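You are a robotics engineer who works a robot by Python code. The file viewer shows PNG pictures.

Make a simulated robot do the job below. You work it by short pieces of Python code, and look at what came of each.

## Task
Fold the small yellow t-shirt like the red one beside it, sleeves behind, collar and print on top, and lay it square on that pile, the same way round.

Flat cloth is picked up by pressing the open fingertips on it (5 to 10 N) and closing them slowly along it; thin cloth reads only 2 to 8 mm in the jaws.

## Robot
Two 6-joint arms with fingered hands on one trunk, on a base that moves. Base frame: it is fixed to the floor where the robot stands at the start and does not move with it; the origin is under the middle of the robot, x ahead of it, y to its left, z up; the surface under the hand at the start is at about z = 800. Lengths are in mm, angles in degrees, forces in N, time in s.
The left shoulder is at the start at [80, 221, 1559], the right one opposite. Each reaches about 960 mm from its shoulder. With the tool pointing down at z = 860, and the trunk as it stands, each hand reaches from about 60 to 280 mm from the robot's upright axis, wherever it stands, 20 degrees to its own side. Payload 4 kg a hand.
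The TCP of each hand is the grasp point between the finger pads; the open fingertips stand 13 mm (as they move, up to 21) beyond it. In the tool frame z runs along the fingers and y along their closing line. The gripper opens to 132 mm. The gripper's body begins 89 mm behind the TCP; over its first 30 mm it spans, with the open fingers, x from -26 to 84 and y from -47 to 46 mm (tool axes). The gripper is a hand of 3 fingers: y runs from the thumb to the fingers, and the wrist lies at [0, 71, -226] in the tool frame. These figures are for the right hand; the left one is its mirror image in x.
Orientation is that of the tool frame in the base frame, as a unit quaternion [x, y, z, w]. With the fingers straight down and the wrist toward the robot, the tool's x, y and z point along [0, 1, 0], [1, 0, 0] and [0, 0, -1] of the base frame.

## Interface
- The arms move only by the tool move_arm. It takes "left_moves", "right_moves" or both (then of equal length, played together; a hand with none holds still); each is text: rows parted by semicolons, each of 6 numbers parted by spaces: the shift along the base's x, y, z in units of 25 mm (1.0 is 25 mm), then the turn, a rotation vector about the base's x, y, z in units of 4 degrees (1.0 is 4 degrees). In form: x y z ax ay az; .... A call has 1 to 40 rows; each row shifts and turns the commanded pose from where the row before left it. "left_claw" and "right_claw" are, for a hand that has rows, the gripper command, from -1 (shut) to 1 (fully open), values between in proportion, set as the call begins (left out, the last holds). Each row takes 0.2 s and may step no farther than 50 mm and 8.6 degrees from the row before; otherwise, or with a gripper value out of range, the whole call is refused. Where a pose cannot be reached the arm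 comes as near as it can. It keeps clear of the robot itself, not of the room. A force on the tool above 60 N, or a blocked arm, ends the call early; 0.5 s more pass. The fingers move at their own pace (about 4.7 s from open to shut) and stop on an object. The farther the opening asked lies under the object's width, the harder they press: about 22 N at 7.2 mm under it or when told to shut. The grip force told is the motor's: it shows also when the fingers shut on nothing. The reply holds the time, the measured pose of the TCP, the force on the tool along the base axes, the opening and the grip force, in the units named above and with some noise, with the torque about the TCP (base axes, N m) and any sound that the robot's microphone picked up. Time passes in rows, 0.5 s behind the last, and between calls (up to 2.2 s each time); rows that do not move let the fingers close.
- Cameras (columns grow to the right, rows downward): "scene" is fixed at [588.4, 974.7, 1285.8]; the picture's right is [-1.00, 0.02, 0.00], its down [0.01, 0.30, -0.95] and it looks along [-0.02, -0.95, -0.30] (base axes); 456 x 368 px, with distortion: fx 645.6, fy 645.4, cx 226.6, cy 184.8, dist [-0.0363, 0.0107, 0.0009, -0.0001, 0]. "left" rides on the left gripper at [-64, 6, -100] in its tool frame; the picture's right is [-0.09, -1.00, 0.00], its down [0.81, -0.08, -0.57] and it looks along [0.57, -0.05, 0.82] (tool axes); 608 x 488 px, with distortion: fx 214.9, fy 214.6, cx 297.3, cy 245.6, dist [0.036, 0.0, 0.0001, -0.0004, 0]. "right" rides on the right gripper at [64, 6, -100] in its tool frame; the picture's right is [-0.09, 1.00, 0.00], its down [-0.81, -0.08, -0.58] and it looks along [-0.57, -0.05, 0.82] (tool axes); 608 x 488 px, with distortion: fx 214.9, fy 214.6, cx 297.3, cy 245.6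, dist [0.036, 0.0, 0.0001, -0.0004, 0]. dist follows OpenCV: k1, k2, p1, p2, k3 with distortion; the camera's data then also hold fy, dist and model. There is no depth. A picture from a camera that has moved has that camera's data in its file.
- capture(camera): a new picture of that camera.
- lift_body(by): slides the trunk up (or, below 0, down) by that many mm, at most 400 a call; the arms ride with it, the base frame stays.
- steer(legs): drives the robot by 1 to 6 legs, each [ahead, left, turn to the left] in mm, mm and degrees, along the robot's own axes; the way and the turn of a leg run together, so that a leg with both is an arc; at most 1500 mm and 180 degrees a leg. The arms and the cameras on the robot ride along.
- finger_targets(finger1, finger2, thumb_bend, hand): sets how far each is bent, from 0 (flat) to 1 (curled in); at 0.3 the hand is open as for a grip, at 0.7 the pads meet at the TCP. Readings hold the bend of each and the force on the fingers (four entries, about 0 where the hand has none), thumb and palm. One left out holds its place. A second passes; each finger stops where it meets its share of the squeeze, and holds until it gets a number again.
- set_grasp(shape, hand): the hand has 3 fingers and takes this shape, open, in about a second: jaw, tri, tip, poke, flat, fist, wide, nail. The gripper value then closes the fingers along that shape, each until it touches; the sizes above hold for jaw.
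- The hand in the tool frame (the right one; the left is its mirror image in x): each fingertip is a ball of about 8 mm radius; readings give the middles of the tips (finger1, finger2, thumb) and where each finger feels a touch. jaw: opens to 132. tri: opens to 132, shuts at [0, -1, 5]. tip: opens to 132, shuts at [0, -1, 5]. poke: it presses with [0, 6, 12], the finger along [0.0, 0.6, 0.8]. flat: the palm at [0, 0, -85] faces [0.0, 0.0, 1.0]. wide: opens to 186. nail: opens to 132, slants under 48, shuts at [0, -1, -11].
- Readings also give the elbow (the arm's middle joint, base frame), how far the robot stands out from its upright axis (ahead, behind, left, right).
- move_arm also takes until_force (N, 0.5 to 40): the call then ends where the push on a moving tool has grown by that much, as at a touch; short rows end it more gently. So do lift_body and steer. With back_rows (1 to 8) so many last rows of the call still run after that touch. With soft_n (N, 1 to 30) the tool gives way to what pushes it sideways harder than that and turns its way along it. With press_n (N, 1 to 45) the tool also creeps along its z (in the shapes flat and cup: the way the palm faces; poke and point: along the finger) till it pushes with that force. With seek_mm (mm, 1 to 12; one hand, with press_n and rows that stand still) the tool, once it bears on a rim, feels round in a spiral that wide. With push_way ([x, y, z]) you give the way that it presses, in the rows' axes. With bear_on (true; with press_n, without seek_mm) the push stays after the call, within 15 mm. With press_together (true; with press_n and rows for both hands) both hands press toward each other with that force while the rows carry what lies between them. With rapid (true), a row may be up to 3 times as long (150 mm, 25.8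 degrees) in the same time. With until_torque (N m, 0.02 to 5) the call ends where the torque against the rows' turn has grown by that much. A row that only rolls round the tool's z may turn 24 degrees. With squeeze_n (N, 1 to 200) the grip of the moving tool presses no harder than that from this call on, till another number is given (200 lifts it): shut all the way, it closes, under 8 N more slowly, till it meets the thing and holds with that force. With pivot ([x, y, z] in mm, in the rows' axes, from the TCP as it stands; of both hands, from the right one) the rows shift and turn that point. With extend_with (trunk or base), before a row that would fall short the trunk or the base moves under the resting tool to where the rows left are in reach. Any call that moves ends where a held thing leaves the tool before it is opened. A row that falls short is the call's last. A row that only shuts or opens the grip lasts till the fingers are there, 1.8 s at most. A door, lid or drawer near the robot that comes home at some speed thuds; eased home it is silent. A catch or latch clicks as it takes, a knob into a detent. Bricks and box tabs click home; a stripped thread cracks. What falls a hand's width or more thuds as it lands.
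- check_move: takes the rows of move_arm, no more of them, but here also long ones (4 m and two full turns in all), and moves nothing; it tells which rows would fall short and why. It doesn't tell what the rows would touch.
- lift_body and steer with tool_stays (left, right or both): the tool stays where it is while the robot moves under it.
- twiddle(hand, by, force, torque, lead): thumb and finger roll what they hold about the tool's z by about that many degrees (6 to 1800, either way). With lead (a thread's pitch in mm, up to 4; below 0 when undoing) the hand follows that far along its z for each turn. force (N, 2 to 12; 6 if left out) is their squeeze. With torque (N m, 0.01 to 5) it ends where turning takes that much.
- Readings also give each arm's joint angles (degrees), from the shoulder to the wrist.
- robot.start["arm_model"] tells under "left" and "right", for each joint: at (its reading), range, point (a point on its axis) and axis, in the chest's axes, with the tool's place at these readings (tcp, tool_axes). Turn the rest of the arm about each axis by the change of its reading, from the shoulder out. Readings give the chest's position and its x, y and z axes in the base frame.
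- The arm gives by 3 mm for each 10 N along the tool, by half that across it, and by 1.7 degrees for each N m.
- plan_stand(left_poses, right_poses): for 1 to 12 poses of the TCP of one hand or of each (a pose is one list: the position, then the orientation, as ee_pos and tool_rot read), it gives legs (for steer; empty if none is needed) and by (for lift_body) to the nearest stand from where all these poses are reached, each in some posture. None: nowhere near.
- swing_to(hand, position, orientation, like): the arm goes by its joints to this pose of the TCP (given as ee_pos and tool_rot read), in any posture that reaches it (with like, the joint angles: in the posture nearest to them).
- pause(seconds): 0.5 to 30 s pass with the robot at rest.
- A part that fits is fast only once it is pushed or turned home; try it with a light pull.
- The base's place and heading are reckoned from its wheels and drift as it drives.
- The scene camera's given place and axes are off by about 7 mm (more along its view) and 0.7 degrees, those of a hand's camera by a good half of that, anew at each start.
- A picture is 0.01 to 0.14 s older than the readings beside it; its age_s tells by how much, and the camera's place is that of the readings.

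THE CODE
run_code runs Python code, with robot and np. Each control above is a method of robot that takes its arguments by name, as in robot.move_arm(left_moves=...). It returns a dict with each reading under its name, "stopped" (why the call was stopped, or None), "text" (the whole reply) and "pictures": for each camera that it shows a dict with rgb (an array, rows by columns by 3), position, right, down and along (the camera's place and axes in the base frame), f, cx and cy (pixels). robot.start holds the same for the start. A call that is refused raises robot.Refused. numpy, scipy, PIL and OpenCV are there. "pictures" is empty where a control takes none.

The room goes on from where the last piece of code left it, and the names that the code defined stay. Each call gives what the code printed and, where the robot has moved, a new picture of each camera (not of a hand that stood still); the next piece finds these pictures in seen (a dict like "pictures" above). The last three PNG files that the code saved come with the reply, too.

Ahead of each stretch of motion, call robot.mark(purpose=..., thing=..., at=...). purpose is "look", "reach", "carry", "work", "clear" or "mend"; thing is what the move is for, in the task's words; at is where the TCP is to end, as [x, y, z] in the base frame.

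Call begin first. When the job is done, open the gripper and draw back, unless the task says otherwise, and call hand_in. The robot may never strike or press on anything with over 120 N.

Request:
begin()

```text
The code runs in /workdir/runs/start0.
clock: 0.0
left_ee_pos: [647.2, 214.5, 997.9]
left_tool_rot: [0.706, 0.708, -0.001, -0.001]
left_contact_force: [0.0, 0.0, 0.0]
left_torque: [0.0, 0.0, 0.0]
left_opening: 131.8
left_gripper_force: 0.1
left_shape: jaw
left_bend: [0.3, 0.3, 0.3]
left_finger forces: [0.0, 0.1, 0.0, 0.0, 0.0, 0.0]
left_fingertips: [[-10.9, 73.6, 4.7], [12.4, 74.0, 4.8], [-0.8, -75.0, 3.7]]
left_joint angles: [-0.6, 49.9, 0.0, 26.0, 0.5, -115.8, 0.6]
left_elbow: [391.0, 218.0, 1346.0]
right_ee_pos: [600.5, -220.5, 942.3]
right_tool_rot: [0.706, 0.708, -0.001, -0.001]
right_contact_force: [0.0, 0.0, 0.0]
right_torque: [0.0, 0.0, 0.0]
right_opening: 131.8
right_gripper_force: 0.1
right_shape: jaw
right_bend: [0.3, 0.3, 0.3]
right_finger forces: [0.1, 0.0, 0.1, 0.1, 0.0, 0.0]
right_fingertips: [[12.4, 73.9, 5.2], [-11.8, 73.7, 4.7], [0.5, -74.9, 4.2]]
right_joint angles: [0.0, 38.8, 0.0, 37.2, 0.0, -115.8, 0.0]
right_elbow: [344.0, -221.0, 1290.0]
trunk travel left (down, up): [-811.0, 29.0]
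robot x, y, heading: [0.6, -1.4, -0.3]
stands out: [770.0, 290.0, 290.0, 290.0]
chest position: [5.9, 0.0, 1558.6]
chest axes: [[1.0, 0.0, -0.0038], [0.0, 1.0, 0.0], [0.0038, 0.0, 1.0]]
at 0 s; pictures: scene, right, left
```

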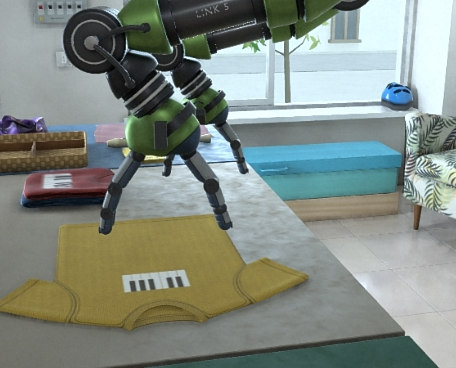

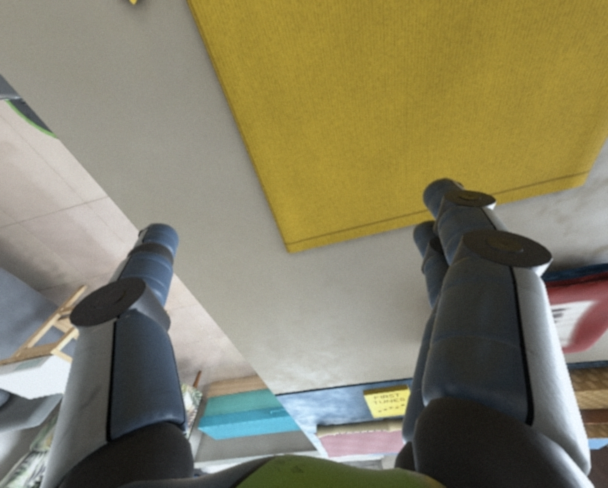

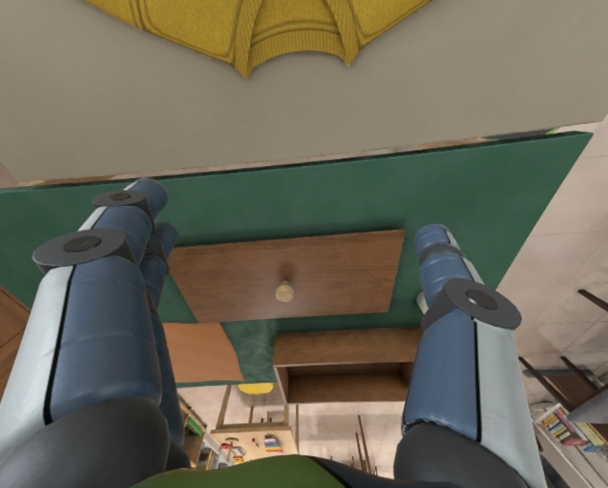

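```python
import cv2, json
from PIL import Image
st = robot.start
print(st.keys())
for k,p in st['pictures'].items():
    print(k, {kk:(v if kk!='rgb' else v.shape) for kk,v in p.items()})
print(json.dumps(st['arm_model'], default=lambda o: np.array(o).tolist()))
P0 = st['pictures']
def big(rgb, name, s=3, box=None):
    im = Image.fromarray(np.array(rgb).astype(np.uint8))
    if box: im = im.crop(box)
    im = im.resize((int(im.width*s), int(im.height*s)), Image.BICUBIC)
    im.save(name)
big(P0['scene']['rgb'],'scene_big.png',3)
big(P0['scene']['rgb'],'scene_pile.png',8,(0,150,150,230))
```

```text
dict_keys(['stopped', 'text', 'clock', 'left_ee_pos', 'left_tool_rot', 'left_contact_force', 'left_torque', 'left_opening', 'left_gripper_force', 'left_shape', 'left_bend', 'left_finger forces', 'left_fingertips', 'left_joint angles', 'left_elbow', 'right_ee_pos', 'right_tool_rot', 'right_contact_force', 'right_torque', 'right_opening', 'right_gripper_force', 'right_shape', 'right_bend', 'right_finger forces', 'right_fingertips', 'right_joint angles', 'right_elbow', 'trunk travel left (down, up)', 'robot x, y, heading', 'stands out', 'chest position', 'chest axes', 'pictures', 'arm_model'])
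scene {'position': array([ 588.4,  974.7, 1285.8]), 'right': array([-0.9998,  0.0176,  0.    ]), 'down': array([ 0.0052,  0.2977, -0.9546]), 'along': array([-0.0168, -0.9545, -0.2978]), 'f': 645.6, 'cx': 226.6, 'cy': 184.8, 'fy': 645.4, 'dist': array([-0.0363,  0.0107,  0.0009, -0.0001,  0.    ]), 'model': 'radial', 'age_s': 0.044, 'rgb': (368, 456, 3)}
right {'position': array([ 606.2, -156.2, 1041.5]), 'right': array([ 9.958e-01, -9.110e-02,  9.000e-04]), 'down': array([-0.0751, -0.8149,  0.5747]), 'along': array([-0.0517, -0.5724, -0.8183]), 'f': 214.9, 'cx': 297.3, 'cy': 245.6, 'fy': 214.6, 'dist': array([ 0.036 ,  0.    ,  0.0001, -0.0004,  0.    ]), 'model': 'radial', 'age_s': 0.023, 'rgb': (488, 608, 3)}
left {'position': array([ 653.6,  150.5, 1097. ]), 'right': array([-9.956e-01, -9.420e-02, -1.000e-04]), 'down': array([-0.0771,  0.8142,  0.5754]), 'along': array([-0.0541,  0.5728, -0.8179]), 'f': 214.9, 'cx': 297.3, 'cy': 245.6, 'fy': 214.6, 'dist': array([ 0.036 ,  0.    ,  0.0001, -0.0004,  0.    ]), 'model': 'radial', 'age_s': 0.042, 'rgb': (488, 608, 3)}
{"left": {"at": [-0.55, 49.9, 0.0, 26.0, 0.46, -115.8, 0.65], "range": [[-107.0, 107.0], [-66.0, 124.0], [0.0, 0.0], [2.0, 147.0], [-164.0, 164.0], [-115.0, 115.0], [-172.0, 172.0]], "point": [[73.7, 220.9, 104.0], [74.1, 220.9, 0.4], [160.4, 220.0, -71.7], [386.2, 217.9, -210.9], [483.3, 216.9, -274.0], [709.1, 214.8, -329.8], [664.4, 214.7, -383.7]], "axis": [[-0.0038, 0.0, 1.0], [-0.0096, -1.0, 0.0], [0.0, 0.0, 0.0], [-0.0096, -1.0, 0.0], [-0.9708, 0.0093, 0.2399], [-0.0077, -0.9999, 0.0077], [0.6385, 0.001, 0.7696]], "slides": [false, false, false, false, false, false, false], "tcp": [639.6, 214.6, -555.8], "tool_axes": [[-0.001, 1.0, -0.0005], [1.0, 0.001, 0.0056], [0.0056, -0.0005, -1.0]]}, "right": {"at":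 [-0.05, 38.77, 0.0, 37.22, -0.02, -115.83, -0.01], "range": [[-107.0, 107.0], [-66.0, 124.0], [0.0, 0.0], [2.0, 147.0], [-164.0, 164.0], [-115.0, 115.0], [-172.0, 172.0]], "point": [[73.7, -220.8, 104.0], [74.1, -220.8, 0.4], [144.9, -220.7, -87.0], [339.5, -220.6, -267.2], [436.8, -220.5, -330.1], [662.6, -220.3, -385.6], [618.0, -220.4, -439.5]], "axis": [[0.0038, 0.0, -1.0], [0.0009, -1.0, 0.0], [0.0, 0.0, 0.0], [0.0009, -1.0, 0.0], [0.9712, 0.0008, -0.2385], [0.0009, -1.0, 0.0003], [-0.6378, -0.0009, -0.7702]], "slides": [false, false, false, false, false, false, false], "tcp": [593.4, -220.4, -611.6], "tool_axes": [[-0.0011, 1.0, -0.0002], [1.0, 0.0011, 0.0065], [0.0065, -0.0002, -1.0]]}}
at 0 s; pictures: scene_big.png, scene_pile.png
```

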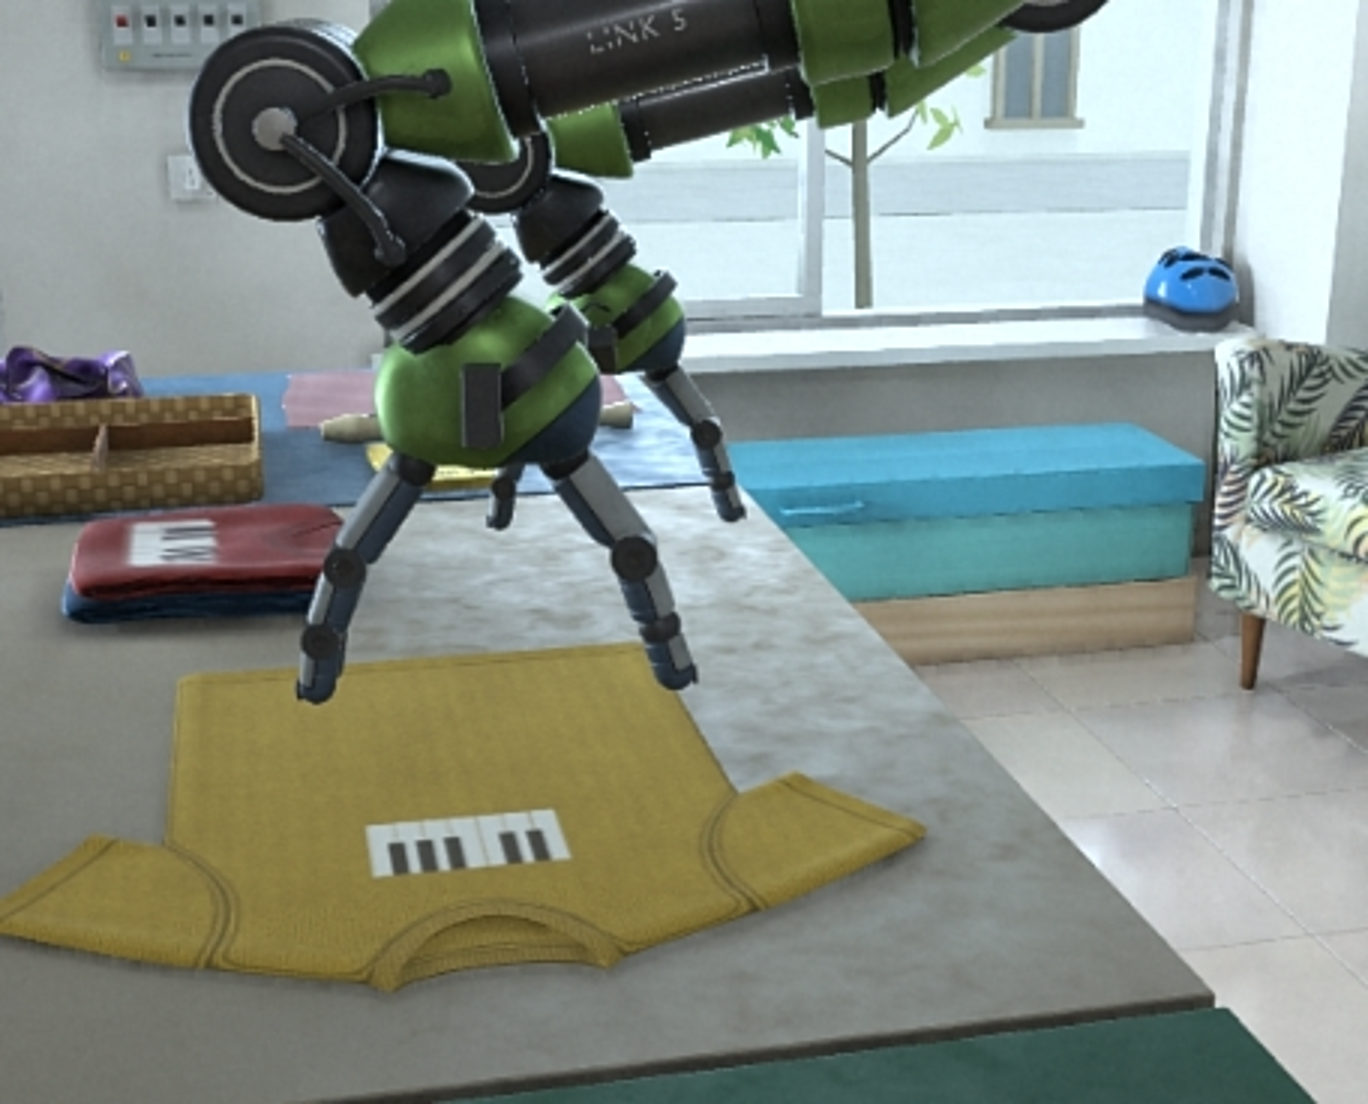

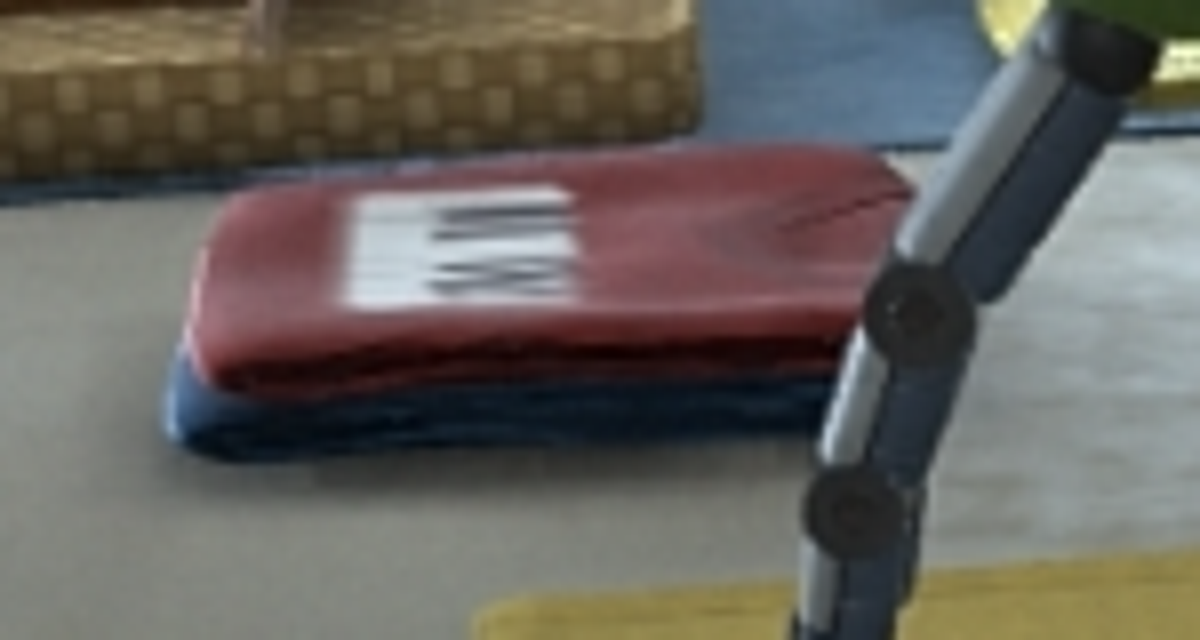

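```python
def K_of(p): return np.array([[p['f'],0,p['cx']],[0,p.get('fy',p['f']),p['cy']],[0,0,1.]])
def R_of(p): return np.array([p['right'],p['down'],p['along']],float)
def ray(p,uv):
    n = cv2.undistortPoints(np.array([[uv]],float),K_of(p),np.array(p['dist'],float))[0,0]
    d = R_of(p).T@np.array([n[0],n[1],1.]); return d/np.linalg.norm(d)
def onz(p,uv,z=800):
    d=ray(p,uv); o=np.array(p['position'],float); return o+d*(z-o[2])/d[2]
def proj(p,X):
    X=np.atleast_2d(np.array(X,float)); c=(X-np.array(p['position']))@R_of(p).T
    x=c[:,0]/c[:,2]; y=c[:,1]/c[:,2]; k1,k2,p1,p2,k3=p['dist']; r2=x*x+y*y
    rad=1+k1*r2+k2*r2**2+k3*r2**3
    xd=x*rad+2*p1*x*y+p2*(r2+2*x*x); yd=y*rad+p1*(r2+2*y*y)+2*p2*x*y
    uv=np.stack([p['f']*xd+p['cx'],p.get('fy',p['f'])*yd+p['cy']],1); uv[c[:,2]<=1]=-1e4
    return uv
def tri(obs):
    A=np.zeros((3,3));b=np.zeros(3)
    for p,uv in obs:
        d=ray(p,uv);o=np.array(p['position'],float);M=np.eye(3)-np.outer(d,d);A+=M;b+=M@o
    X=np.linalg.solve(A,b)
    return X,[np.round(proj(p,X)[0]-np.array(uv),1) for p,uv in obs]
def ortho(p,name=None,z=800,xr=(300,1050),yr=(-700,400),s=1.2,grid=50):
    # picture: up = +x, left = +y
    H=int((xr[1]-xr[0])*s);W=int((yr[1]-yr[0])*s)
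    xs=xr[1]-np.arange(H)/s; ys=yr[1]-np.arange(W)/s
    Y,X=np.meshgrid(ys,xs)
    uv=proj(p,np.stack([X.ravel(),Y.ravel(),np.full(X.size,z)],1)).astype(np.float32)
    im=cv2.remap(np.ascontiguousarray(np.array(p['rgb']).astype(np.uint8)),uv[:,0].reshape(H,W),uv[:,1].reshape(H,W),cv2.INTER_CUBIC)
    if grid:
        ov=im.copy()
        for x in range(int(np.ceil(xr[0]/grid))*grid,xr[1],grid):
            r=int((xr[1]-x)*s);cv2.line(ov,(0,r),(W,r),(0,255,255),1);cv2.putText(im,str(x),(2,r-2),0,0.4,(255,0,0),1);cv2.putText(ov,str(x),(2,r-2),0,0.4,(255,0,0),1)
        for y in range(int(np.ceil(yr[0]/grid))*grid,yr[1],grid):
            c=int((yr[1]-y)*s);cv2.line(ov,(c,0),(c,H),(0,255,255),1);cv2.putText(im,str(y),(c+2,12),0,0.4,(255,0,0),1);cv2.putText(ov,str(y),(c+2,12),0,0.4,(255,0,0),1)
        im=cv2.addWeighted(im,0.75,ov,0.25,0)
    if name: Image.fromarray(im).save(name)
    return im
ortho(P0['scene'],'o_scene.png');ortho(P0['right'],'o_right.png');ortho(P0['left'],'o_left.png')
S=P0['scene']
for n,uv in dict(hemFar=(180,680),hemNear=(643,643),pitFar=(165,845),pitNear=(738,793),slFarLow=(92,836),slNearLow=(797,772),slNearTop=(926,830),shNear=(757,910),shFar=(212,966),colFar=(388,992),colNear=(612,967),tableCorner=(1214,995),tableEdge=(750,490)).items():
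    print(n,np.round(onz(S,((uv[0]+.5)/3-.5,(uv[1]+.5)/3-.5),802)))
print(tri([(S,(214,214)),(P0['right'],(289,252))]))
print(tri([(S,(59.5,226)),(P0['right'],(585,183))]))
print(tri([(S,(129,330)),(P0['left'],(246,78))]))
print(tri([(S,(204,322)),(P0['left'],(349,66))]))
```

```text
hemFar [ 915. -291.  802.]
hemNear [ 593. -361.  802.]
pitFar [864. -29. 802.]
pitNear [535. -95. 802.]
slFarLow [909. -41. 802.]
slNearLow [ 497. -125.  802.]
slNearTop [429. -41. 802.]
shNear [532.  54. 802.]
shFar [808. 110. 802.]
colFar [716. 136. 802.]
colNear [608. 113. 802.]
tableCorner [314. 147. 802.]
tableEdge [ 492. -781.  802.]
(array([ 586.47357879, -320.88642468,  817.60409   ]), [array([ 2.8, -0.5]), array([ 4.6, -1. ])])
(array([ 907.71791974, -269.62258646,  807.25118077]), [array([1.2, 1.6]), array([5.8, 1.4])])
(array([711.74658658, 144.4275779 , 806.74901515]), [array([2.4, 0.3]), array([-3.3, -0.3])])
(array([605.08288641, 125.30648868, 809.09836655]), [array([ 1.2, -0.3]), array([-1.8,  0.1])])
at 0 s; pictures: o_scene.png, o_right.png, o_left.png
```

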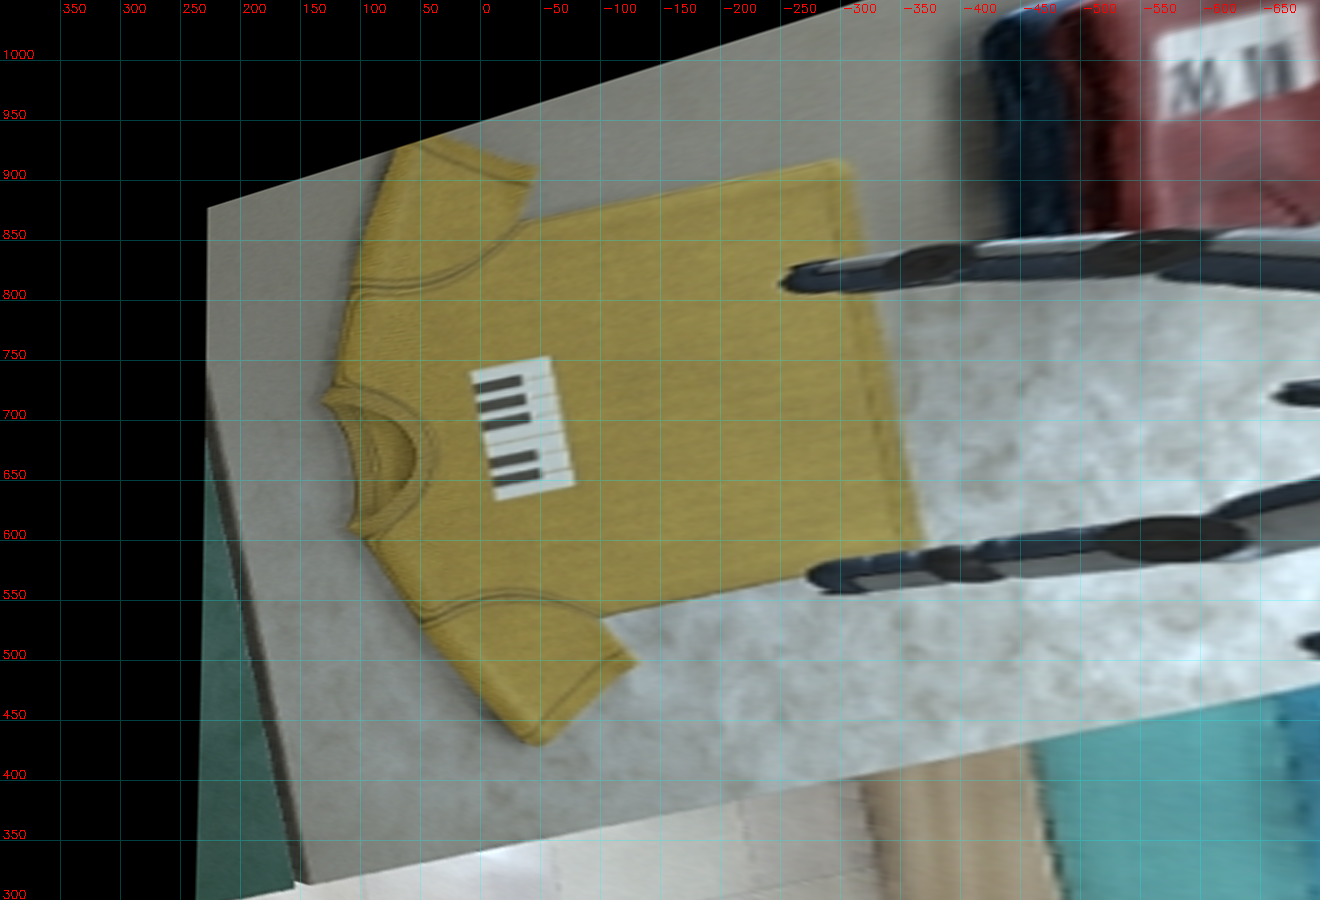

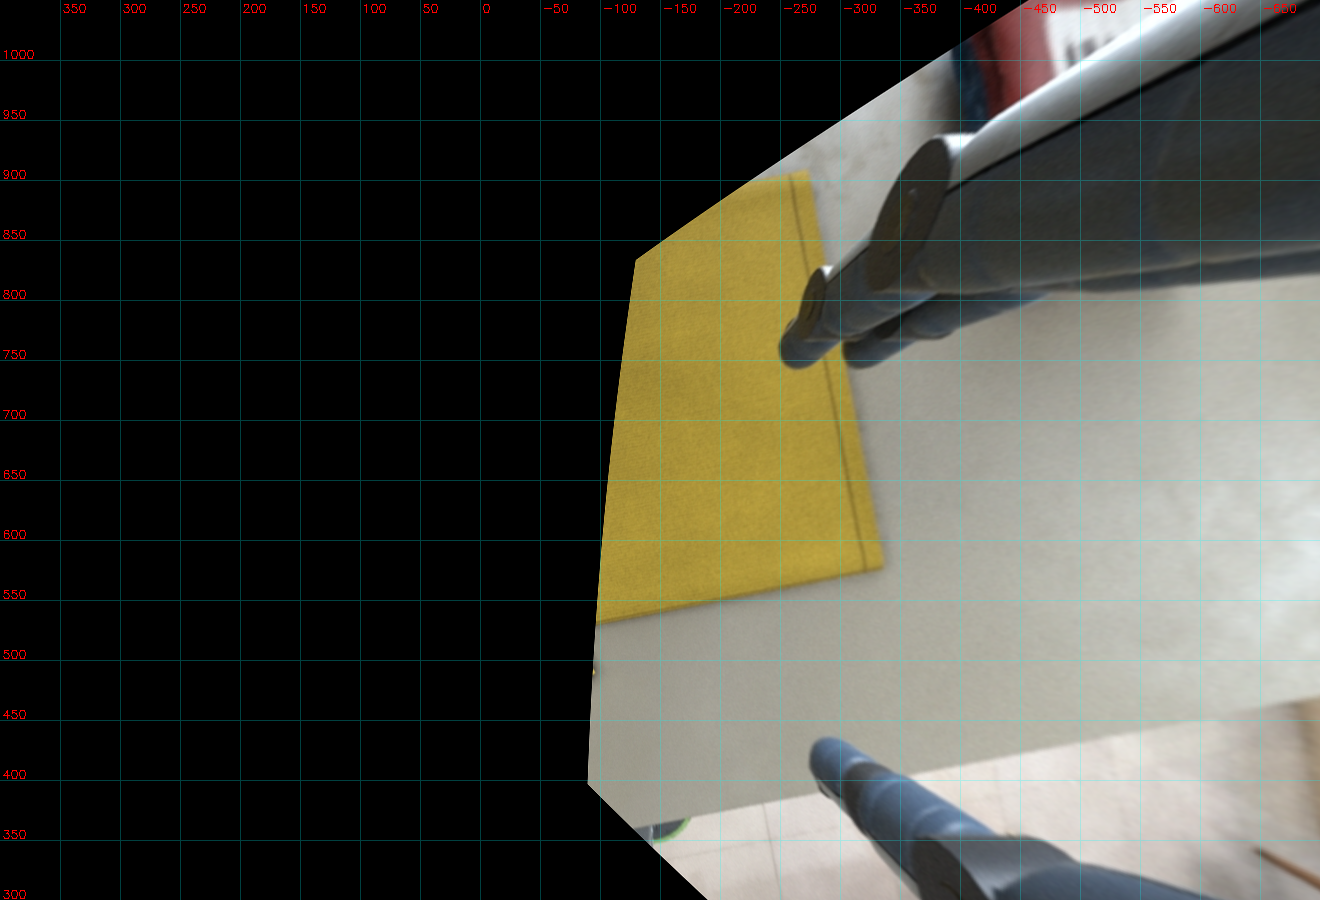

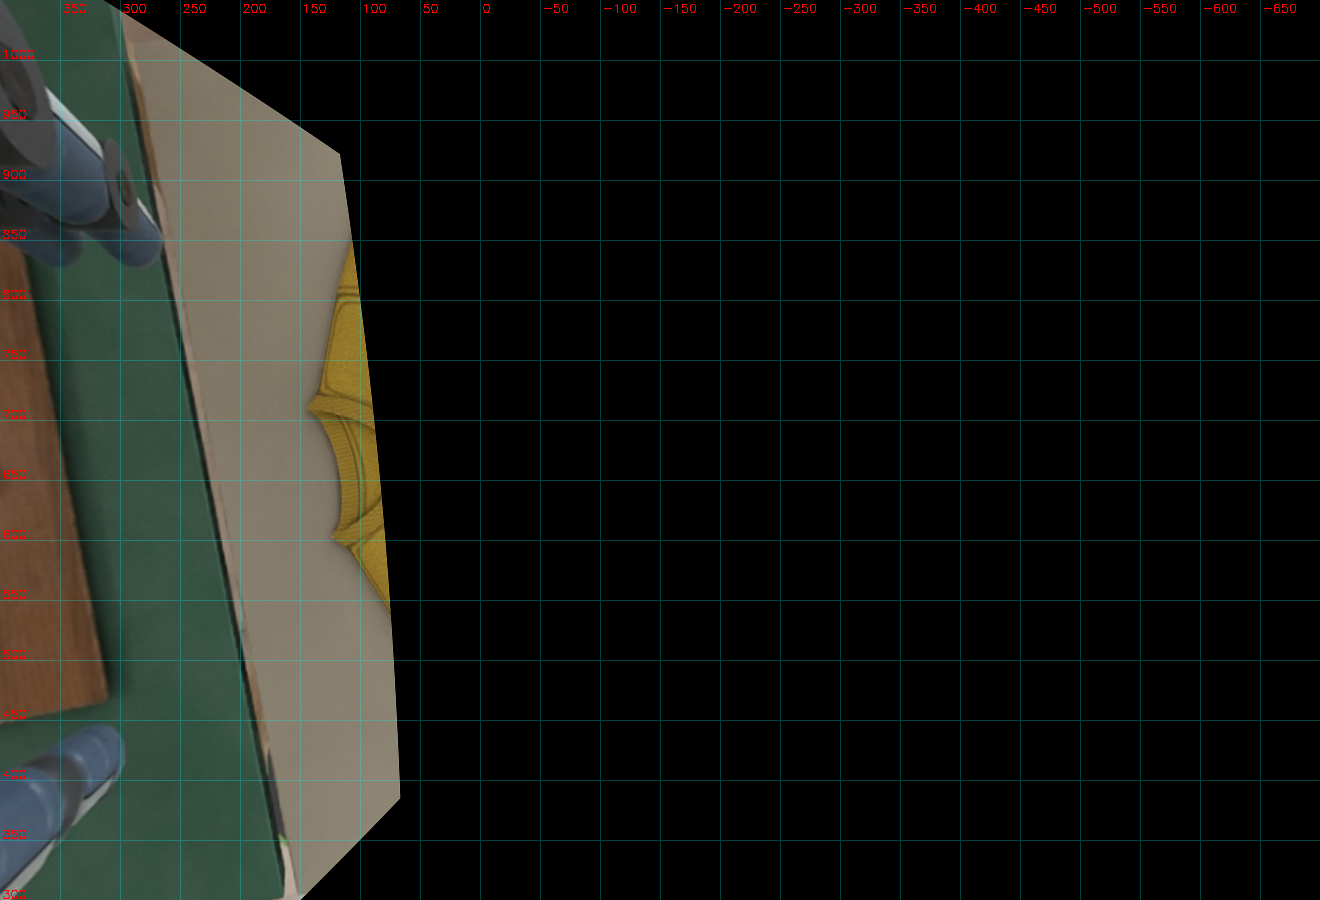

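```python
from scipy.spatial.transform import Rotation as Rot
from scipy.optimize import least_squares
def tips(r,h):
    R=Rot.from_quat(r[h+'_tool_rot']).as_matrix(); return np.array(r[h+'_ee_pos'])+np.array(r[h+'_fingertips'])@R.T
for h in ('left','right'):
    T=tips(st,h); print(h,np.round(T), np.round((proj(S,T)+.5)*3-.5))
    print(np.round(proj(P0[h],T)))
sc=[robot.capture(camera='scene')['pictures']['scene'] for i in range(8)]
avg=np.mean([np.array(s['rgb'],float) for s in sc],0)
S0=dict(S);S0['rgb']=avg.astype(np.uint8)
big(S0['rgb'],'a.png',8,(85,150,255,250))
big(S0['rgb'],'b.png',7,(60,260,260,345))
big(P0['left']['rgb'],'c.png',4,(130,0,450,110))
```

```text
left [[721. 204. 993.]
 [721. 227. 993.]
 [572. 213. 994.]] [[337. 675.]
 [327. 695.]
 [687. 678.]]
[[157. 203.]
 [168. 241.]
 [429. 243.]]
right [[ 674. -208.  937.]
 [ 674. -232.  937.]
 [ 526. -220.  938.]] [[513. 526.]
 [516. 515.]
 [746. 518.]]
[[439. 200.]
 [427. 240.]
 [168. 244.]]
at 0 s; pictures: a.png, b.png, c.png
```

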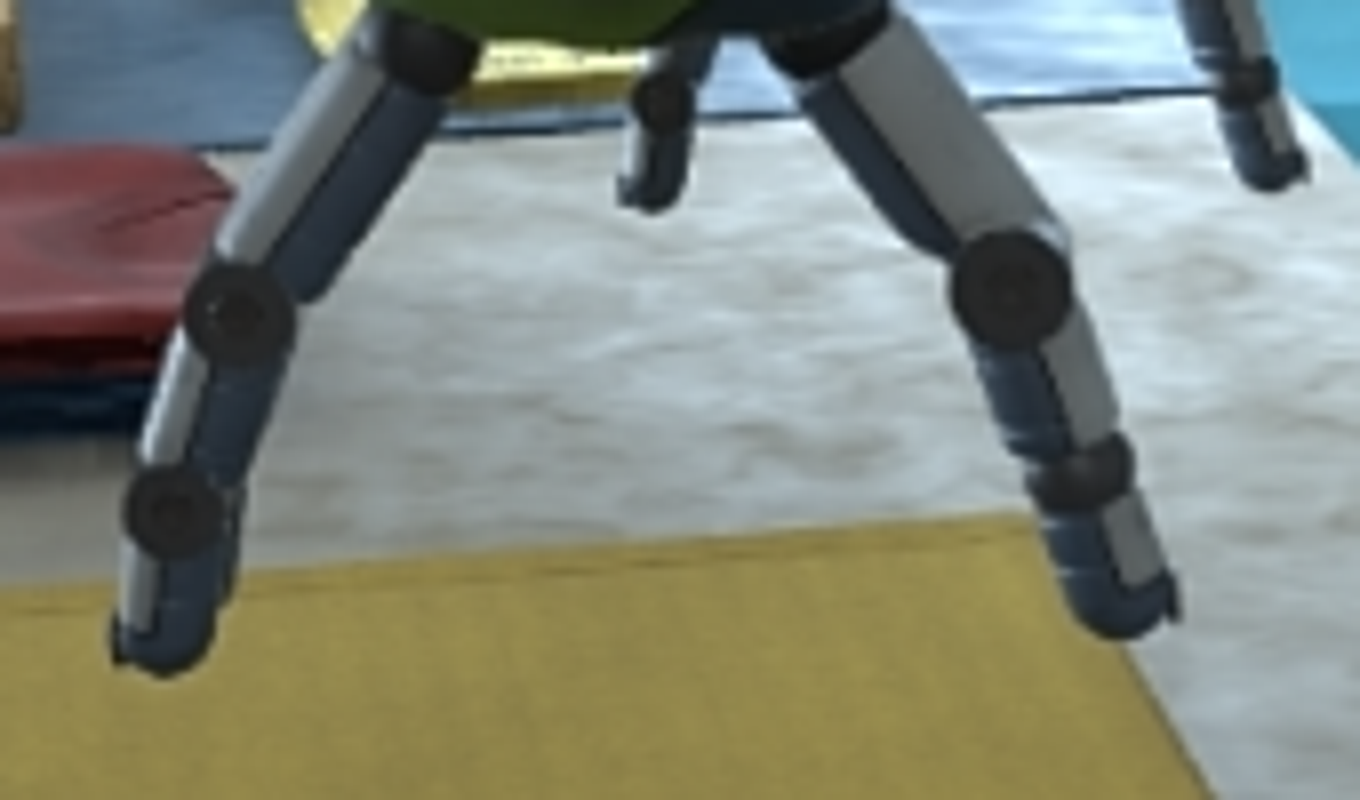

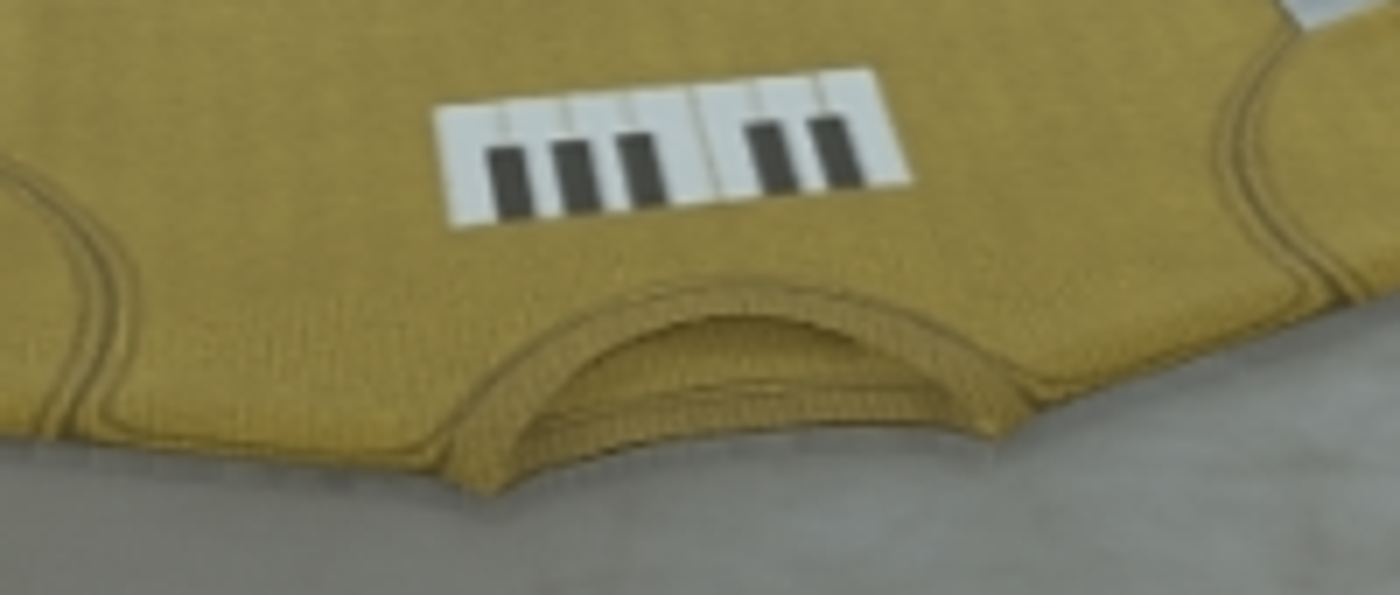

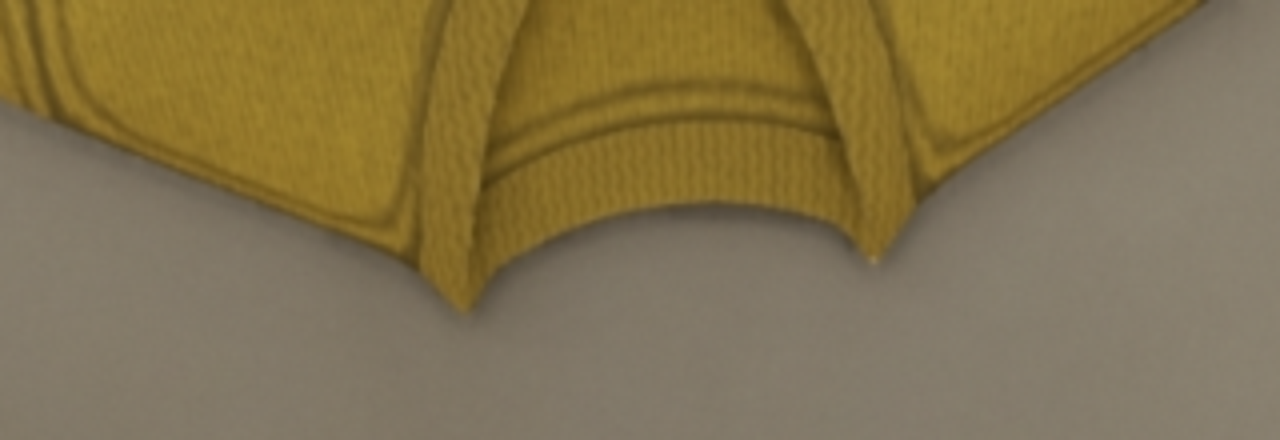

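```python
def adj(p,x):
    q=dict(p);R=Rot.from_rotvec(np.radians(x[:3])).as_matrix()
    for k in ('right','down','along'): q[k]=R@np.array(p[k])
    q['position']=np.array(p['position'])+x[3:6]; return q
TL=tips(st,'left');TR=tips(st,'right')
known=[(TL[1],(105.75,228.5)),(TL[2],(223.6,223.9)),(TR[0],(166.4,172.0)),(TR[2],(243.0,169.5))]
pairs=[('right',(214,213.8),(289,252)),('right',(59.5,225.5),(585,183)),('left',(130,330.3),(246,78)),('left',(201.7,322),(348.3,65.7))]
def res(x):
    q=adj(S,x);r=[]
    for X,uv in known: r+=list((proj(q,X)[0]-uv)/0.6)
    for h,a,b in pairs:
        X=onz(P0[h],b,x[6]); r+=list((proj(q,X)[0]-a)/2.)
    r+=list(x[:3]/0.6)+list(x[3:6]/7)+[(x[6]-803)/4]
    return r
sol=least_squares(res,[0,0,0,0,0,0,803]);print(np.round(sol.x,2),np.round(sol.fun,1))
SX=sol.x[:6];S1=adj(S0,SX)
pts=dict(hemFar=(180,678),hemNear=(643,643),pitFar=(165,845),pitNear=(738,793),slFarLow=(92,836),slNearLow=(797,772),slNearTop=(926,830),shNear=(757,910),shFar=(212,966),colFar=(390,992),colNear=(606,967),tableCorner=(1214,995),tableEdge=(750,490),pr1=(366,826),pr2=(554,809),pr3=(571,858),pr4=(373,877))
W={}
for n,uv in pts.items():
    W[n]=onz(S1,((uv[0]+.5)/3-.5,(uv[1]+.5)/3-.5),803);print(n,np.round(W[n]))
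ortho(S1,'o1.png',z=803,xr=(350,1100),yr=(-700,250),s=1.3)
ortho(S1,'o2.png',z=845,xr=(700,1100),yr=(-700,-250),s=2.3)
big(S0['rgb'],'pile.png',10,(10,155,130,220))
```

```text
[ 4.5000e-01  3.5000e-01 -3.6000e-01  6.8000e-01  7.9200e+00  6.9500e+00
  8.0305e+02] [-0.8  0.6  0.7 -0.7 -0.2  0.3  0.6  0.1  0.8  0.4 -1.   0.1 -0.4 -0.9
 -0.  -0.4  0.7  0.6 -0.6  0.1  1.1  1.   0. ]
hemFar [ 902. -270.  803.]
hemNear [ 582. -337.  803.]
pitFar [853. -12. 803.]
pitNear [526. -78. 803.]
slFarLow [898. -23. 803.]
slNearLow [ 489. -109.  803.]
slNearTop [421. -27. 803.]
shNear [524.  68. 803.]
shFar [799. 124. 803.]
colFar [708. 149. 803.]
colNear [603. 127. 803.]
tableCorner [306. 158. 803.]
tableEdge [ 481. -744.  803.]
pr1 [743. -35. 803.]
pr2 [636. -57. 803.]
pr3 [624.   7. 803.]
pr4 [731.  28. 803.]
at 0 s; pictures: o1.png, o2.png, pile.png
```

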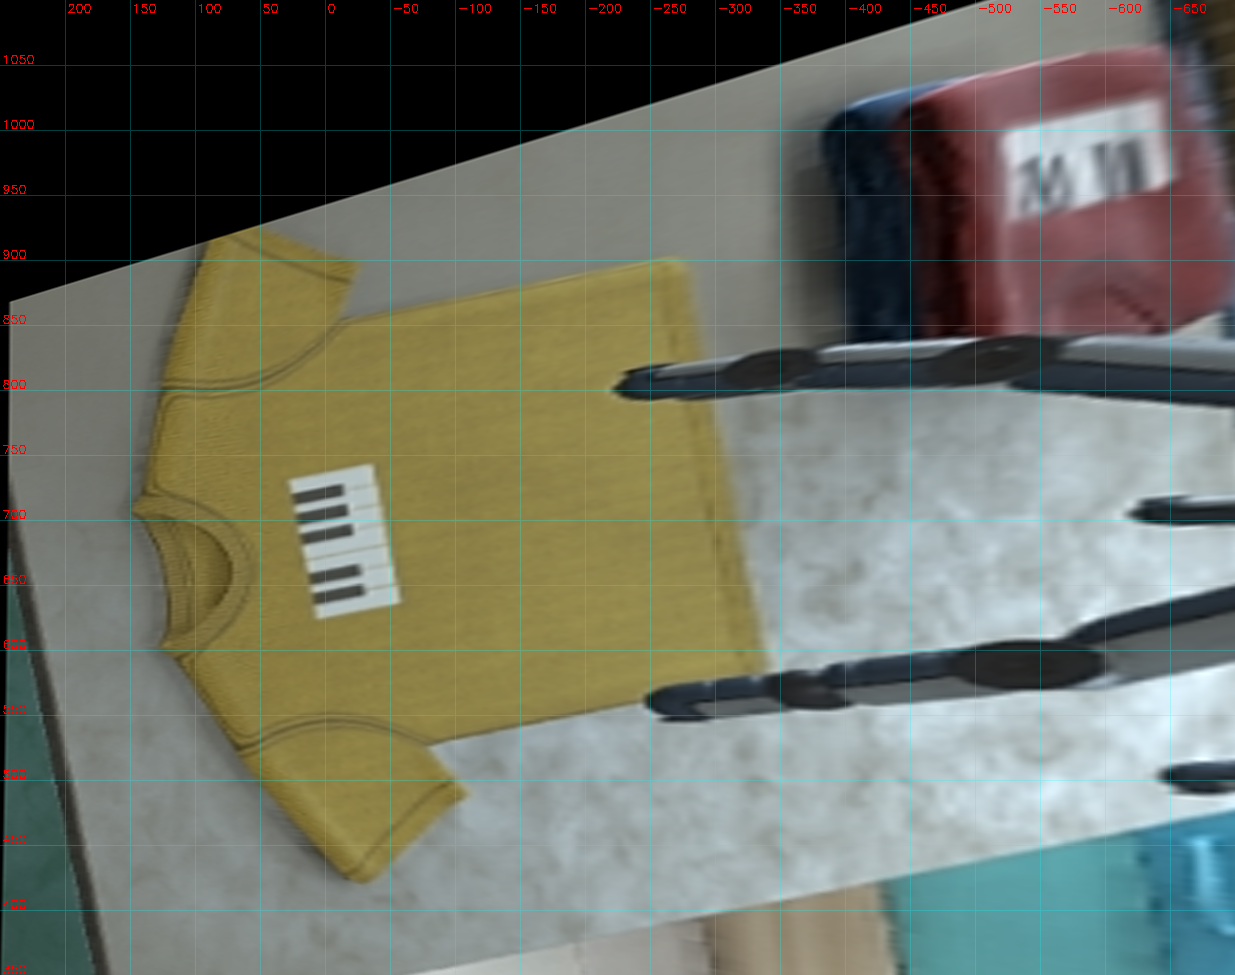

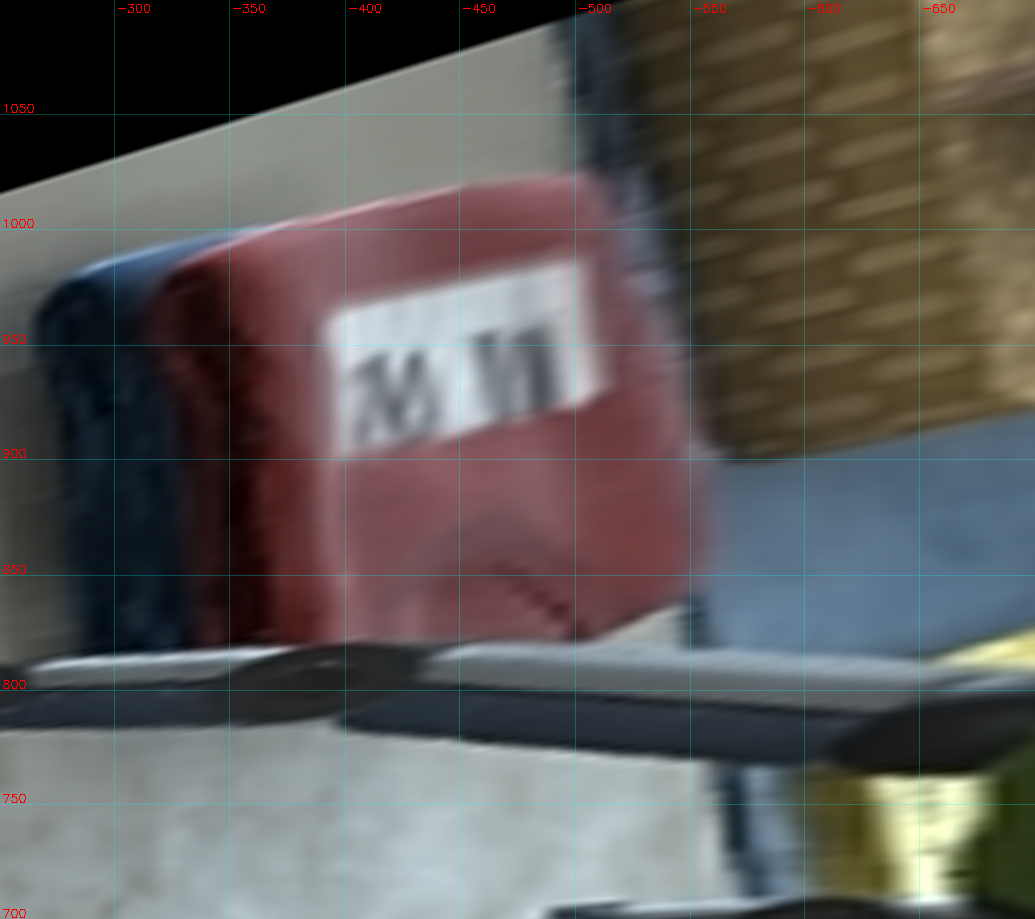

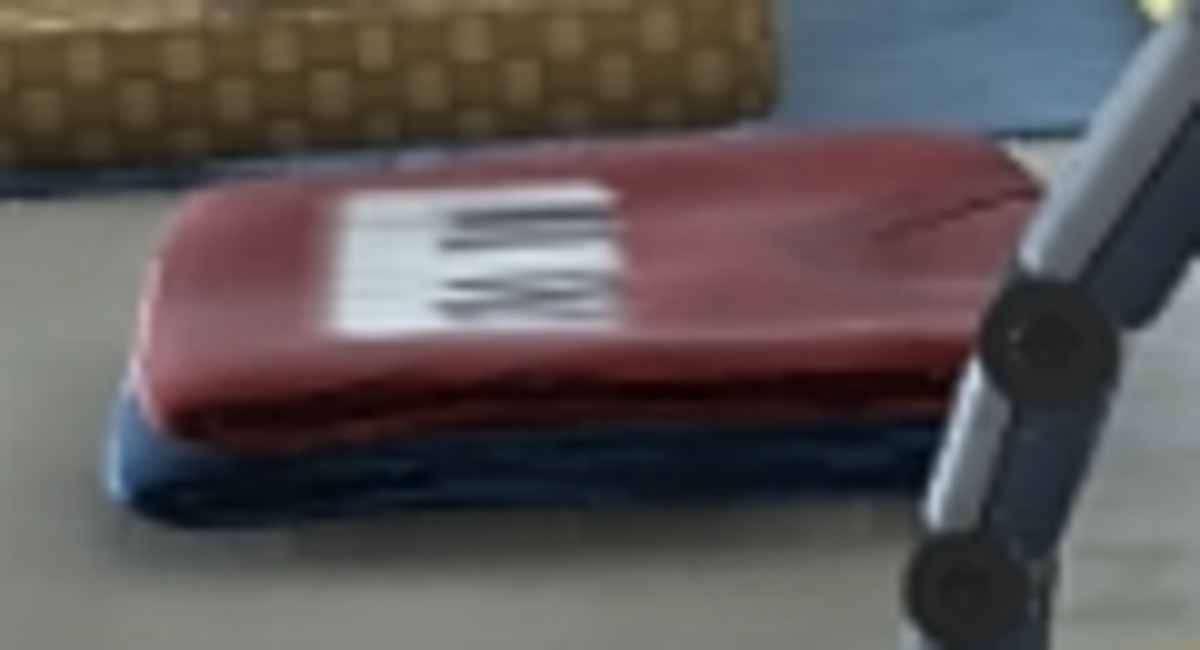

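```python
AM=st['arm_model']
IDX=[0,1,3,4,5,6]
def rotm(a,t):
    a=np.array(a,float);a=a/np.linalg.norm(a);c,s=np.cos(t),np.sin(t)
    Kx=np.array([[0,-a[2],a[1]],[a[2],0,-a[0]],[-a[1],a[0],0]]);return np.eye(3)+s*Kx+(1-c)*Kx@Kx
def fk(h,q,full=False):
    m=AM[h];R=np.eye(3);t=np.zeros(3);pts=[];axs=[]
    for k,i in enumerate(IDX):
        a=np.array(m['axis'][i]);p=np.array(m['point'][i])
        pts.append(R@p+t);axs.append(R@a)
        Ri=rotm(a,np.radians(q[k]-m['at'][i]))
        t=R@(p-Ri@p)+t;R=R@Ri
    P=R@np.array(m['tcp'])+t;T=R@np.array(m['tool_axes']).T
    return (P,T,pts,axs) if full else (P,T)
LO=np.array([AM['left']['range'][i][0] for i in IDX]);HI=np.array([AM['left']['range'][i][1] for i in IDX])
def ik(h,P,T,q0,n=60):
    q=np.array(q0,float)
    for it in range(n):
        p,t,pts,axs=fk(h,q,True)
        e=np.r_[P-p,200*Rot.from_matrix(T@t.T).as_rotvec()]
        if np.linalg.norm(e)<0.05:break
        J=np.array([np.r_[np.cross(a,p-o),200*a] for a,o in zip(axs,pts)]).T
        dq=np.degrees(np.linalg.solve(J.T@J+100*np.eye(6),J.T@e));m=np.abs(dq).max()
        q+=dq*min(1,15/max(m,1e-9)); q[2]=max(q[2],0.5)
    return q,np.linalg.norm(e)
TH=np.radians(11.5)
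RT=rotm([0,0,1],TH)
def B(u,v,z): return RT@np.array([u,v,z],float)
def UV(p): return RT.T@np.array(p,float)
def Rz(d): return rotm([0,0,1],np.radians(d))
def Rx(d): return rotm([1,0,0],np.radians(d))
def Ry(d): return rotm([0,1,0],np.radians(d))
T0=np.array([[0,1,0],[1,0,0],[0,0,-1.]])
def tool(psi,ax=0,ay=0):
    # psi: heading of tool y in table axes; ax, ay: lean about the tool's own x and y
    return RT@Rz(psi)@T0@Rx(ax)@Ry(ay)
def chest(P,T,base):
    # base=(u,v,heading in table axes,chest z)
    Rb=RT@Rz(base[2]);o=B(base[0],base[1],base[3])+Rb@np.array([5.9,0,0])
    return Rb.T@(P-o),Rb.T@T
def solve(h,P,T,base,q0=None):
    p,t=chest(P,T,base)
    if q0 is not None: 
        q,e=ik(h,p,t,q0);return q,e,min((q-LO).min(),(HI-q).min())
    best=None
    for j5,j6,j7 in [(0,-80,0),(40,-70,120),(-40,-70,-120),(40,-70,-120),(-40,-70,120)]:
        q,e=ik(h,p,t,[0,40,50,j5,j6,j7])
        q=(q+180)%360-180
        if q[4]>0: q[4]*=-1;q[3]+=180;q[5]+=180;q=(q+180)%360-180;q,e=ik(h,p,t,q)
        mg=min((q-LO).min(),(HI-q).min())
        if best is None or (e>1,-mg)<(best[1]>1,-best[2]): best=(q,e,mg)
    return best
np.set_printoptions(suppress=True,precision=1,linewidth=160)
print(fk('right',[AM['right']['at'][i] for i in IDX]))
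for cz in (1559,1450,1350):
  base=(0,0,-11.5,cz)
  print('cz',cz)
  for uA in (580,754):
    for h,v in (('left',-45),('right',-425)):
      for z in (812,1170):
        for psi in (0,180):
            q,e,mg=solve(h,B(uA,v,z),tool(psi),base)
            print(uA,h,z,psi,q,round(e),round(mg))
```

```text
(array([ 593.4, -220.4, -611.6]), array([[-0.,  1.,  0.],
       [ 1.,  0., -0.],
       [-0.,  0., -1.]]))
cz 1559
580 left 812 0 [-13.7  34.4  26.2  15.5 -90.7  21. ] 45 24
580 left 812 180 [ -21.    20.4   43.4  -37.3  -34.6 -121.8] 0 41
580 left 1170 0 [ -13.4   37.    78.1   31.5 -148.7   47.2] 0 -34
580 left 1170 180 [ -20.9   19.6  107.4  -20.1  -91.7 -154.6] 0 17
580 right 812 0 [  6.1  36.7  26.2 -10.7 -89.9 -14.7] 80 24
580 right 812 180 [ 10.7  36.1  16.6  42.4 -19.3 122. ] 14 15
580 right 1170 0 [   5.9   48.3   57.1  -18.6 -142.9  -28.5] 0 -28
580 right 1170 180 [ 10.6  26.8  95.7  14.  -85.  161.5] 0 11
754 left 812 0 [ -8.1  40.   26.1  11.2 -86.6  16. ] 140 24
754 left 812 180 [ -12.2   35.7   25.   -27.2  -20.5 -136.4] 81 23
754 left 1170 0 [  -7.8   74.     7.1   13.1 -116.6   20.9] 34 -2
754 left 1170 180 [ -12.2   41.9   69.2  -15.5  -74.3 -157.1] 0 15
754 right 812 0 [  3.   45.5  22.6  -1.1 -95.5  -2.2] 209 20
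754 right 812 180 [  5.3  41.6  20.    8.3 -19.2 159.4] 134 13
754 right 1170 0 [   2.2   75.9    5.3   -8.5 -114.2  -14.1] 88 1
754 right 1170 180 [  5.   56.1  42.1  12.2 -60.2 161.1] 0 11
cz 1450
580 left 812 0 [ -13.5   41.1   28.1   16.4 -106.    24.2] 0 9
580 left 812 180 [ -21.    12.3   74.6  -25.   -54.6 -138.8] 0 33
580 left 1170 0 [ -13.4   44.7   83.7   49.2 -159.    66.8] 0 -44
580 left 1170 180 [ -20.9   30.   112.7  -21.  -106.5 -160.2] 0 8
580 right 812 0 [   5.9   49.5   15.5  -10.8 -100.8  -15.8] 38 14
580 right 812 180 [ 10.6  22.2  60.4  19.4 -46.6 149.1] 0 23
580 right 1170 0 [   5.9   54.4   64.2  -27.1 -155.   -38.3] 0 -40
580 right 1170 180 [ 10.6  36.  101.   14.1 -99.1 165. ] 0 7
754 left 812 0 [ -7.9  47.   26.1  12.  -97.9  18.1] 93 17
754 left 812 180 [ -12.1   43.4   25.   -26.6  -32.2 -138.7] 16 23
754 left 1170 0 [  -7.8   85.5    0.5   13.9 -121.6   22.4] 20 -7
754 left 1170 180 [ -12.1   48.9   75.2  -14.9  -86.9 -160.6] 0 11
754 right 812 0 [   2.3   52.7   20.    -7.4 -100.7  -12.3] 153 14
754 right 812 180 [  5.1  46.3  23.4  13.8 -28.2 155.9] 67 16
754 right 1170 0 [   2.2   85.9    0.8   -8.9 -119.1  -14.9] 73 -4
754 right 1170 180 [  5.   60.7  51.4  11.  -73.7 164.1] 0 8
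cz 1350
580 left 812 0 [ -13.4   33.4   59.2   20.3 -128.2   32.4] 0 -13
580 left 812 180 [ -21.    12.1   91.6  -21.5  -70.  -146.3] 0 26
580 left 1170 0 [ -13.4   54.4   83.9   75.6 -163.7   94.6] 0 -49
580 left 1170 180 [ -20.9   42.4  112.9  -22.9 -118.2 -165.3] 0 -3
580 right 812 0 [   5.9   52.8   23.3  -12.2 -114.5  -18.6] 0 0
580 right 812 180 [ 10.6  20.7  79.4  15.7 -63.3 155.5] 0 16
580 right 1170 0 [   5.9   63.1   64.4  -39.9 -162.6  -52. ] 0 -48
580 right 1170 180 [  10.6   47.1  101.2   14.9 -110.   167.9] 0 4
754 left 812 0 [  -7.8   54.6   25.2   12.6 -110.1   20. ] 63 5
754 left 812 180 [ -12.2   40.2   47.3  -19.1  -51.7 -149.3] 0 23
754 left 1170 0 [  -7.7   93.     1.    15.2 -129.6   24.7] 20 -15
754 left 1170 180 [ -12.1   58.1   75.5  -15.   -96.1 -163.1] 0 9
754 right 812 0 [   2.3   63.2   10.3   -8.3 -100.3  -12.7] 112 8
754 right 812 180 [  5.   52.1  25.7  16.2 -37.5 154.5] 21 17
754 right 1170 0 [   2.2   91.3    4.5   -9.3 -129.4  -16.3] 77 -14
754 right 1170 180 [  5.   68.9  51.7  10.6 -82.2 165.7] 0 6
at 0 s; pictures: none, as the robot has not moved
```

```python
def orthoT(p,name=None,z=803,ur=(330,1000),vr=(-780,120),s=1.3,grid=50):
    H=int((ur[1]-ur[0])*s);Wd=int((vr[1]-vr[0])*s)
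    us=ur[1]-np.arange(H)/s; vs=vr[1]-np.arange(Wd)/s
    V,U=np.meshgrid(vs,us)
    X=np.stack([U.ravel(),V.ravel(),np.full(U.size,z)],1)@RT.T
    uv=proj(p,X).astype(np.float32)
    im=cv2.remap(np.ascontiguousarray(np.array(p['rgb']).astype(np.uint8)),uv[:,0].reshape(H,Wd),uv[:,1].reshape(H,Wd),cv2.INTER_CUBIC)
    if grid:
        ov=im.copy()
        for x in range(int(np.ceil(ur[0]/grid))*grid,ur[1],grid):
            r=int((ur[1]-x)*s);cv2.line(ov,(0,r),(Wd,r),(0,255,255),1)
            for o in (im,ov):cv2.putText(o,str(x),(2,r-2),0,0.4,(255,0,0),1)
        for y in range(int(np.ceil(vr[0]/grid))*grid,vr[1],grid):
            c=int((vr[1]-y)*s);cv2.line(ov,(c,0),(c,H),(0,255,255),1)
            for o in (im,ov):cv2.putText(o,str(y),(c+2,12),0,0.4,(255,0,0),1)
        im=cv2.addWeighted(im,0.75,ov,0.25,0)
    if name: Image.fromarray(im).save(name)
    return im
Rr=dict(P0['right']);Rr['rgb']=np.mean([np.array(robot.capture(camera='right')['pictures']['right']['rgb'],float) for i in range(6)],0).astype(np.uint8)
big(Rr['rgb'],'a.png',9,(508,240,608,370))
a=orthoT(Rr,None,z=843,ur=(650,950),vr=(-760,-480),s=2.2);b=orthoT(S1,None,z=843,ur=(650,950),vr=(-760,-480),s=2.2)
Image.fromarray(np.hstack([a,b])).save('b.png')
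orthoT(S1,'c.png')
```

```text
at 0 s; pictures: a.png, b.png, c.png
```

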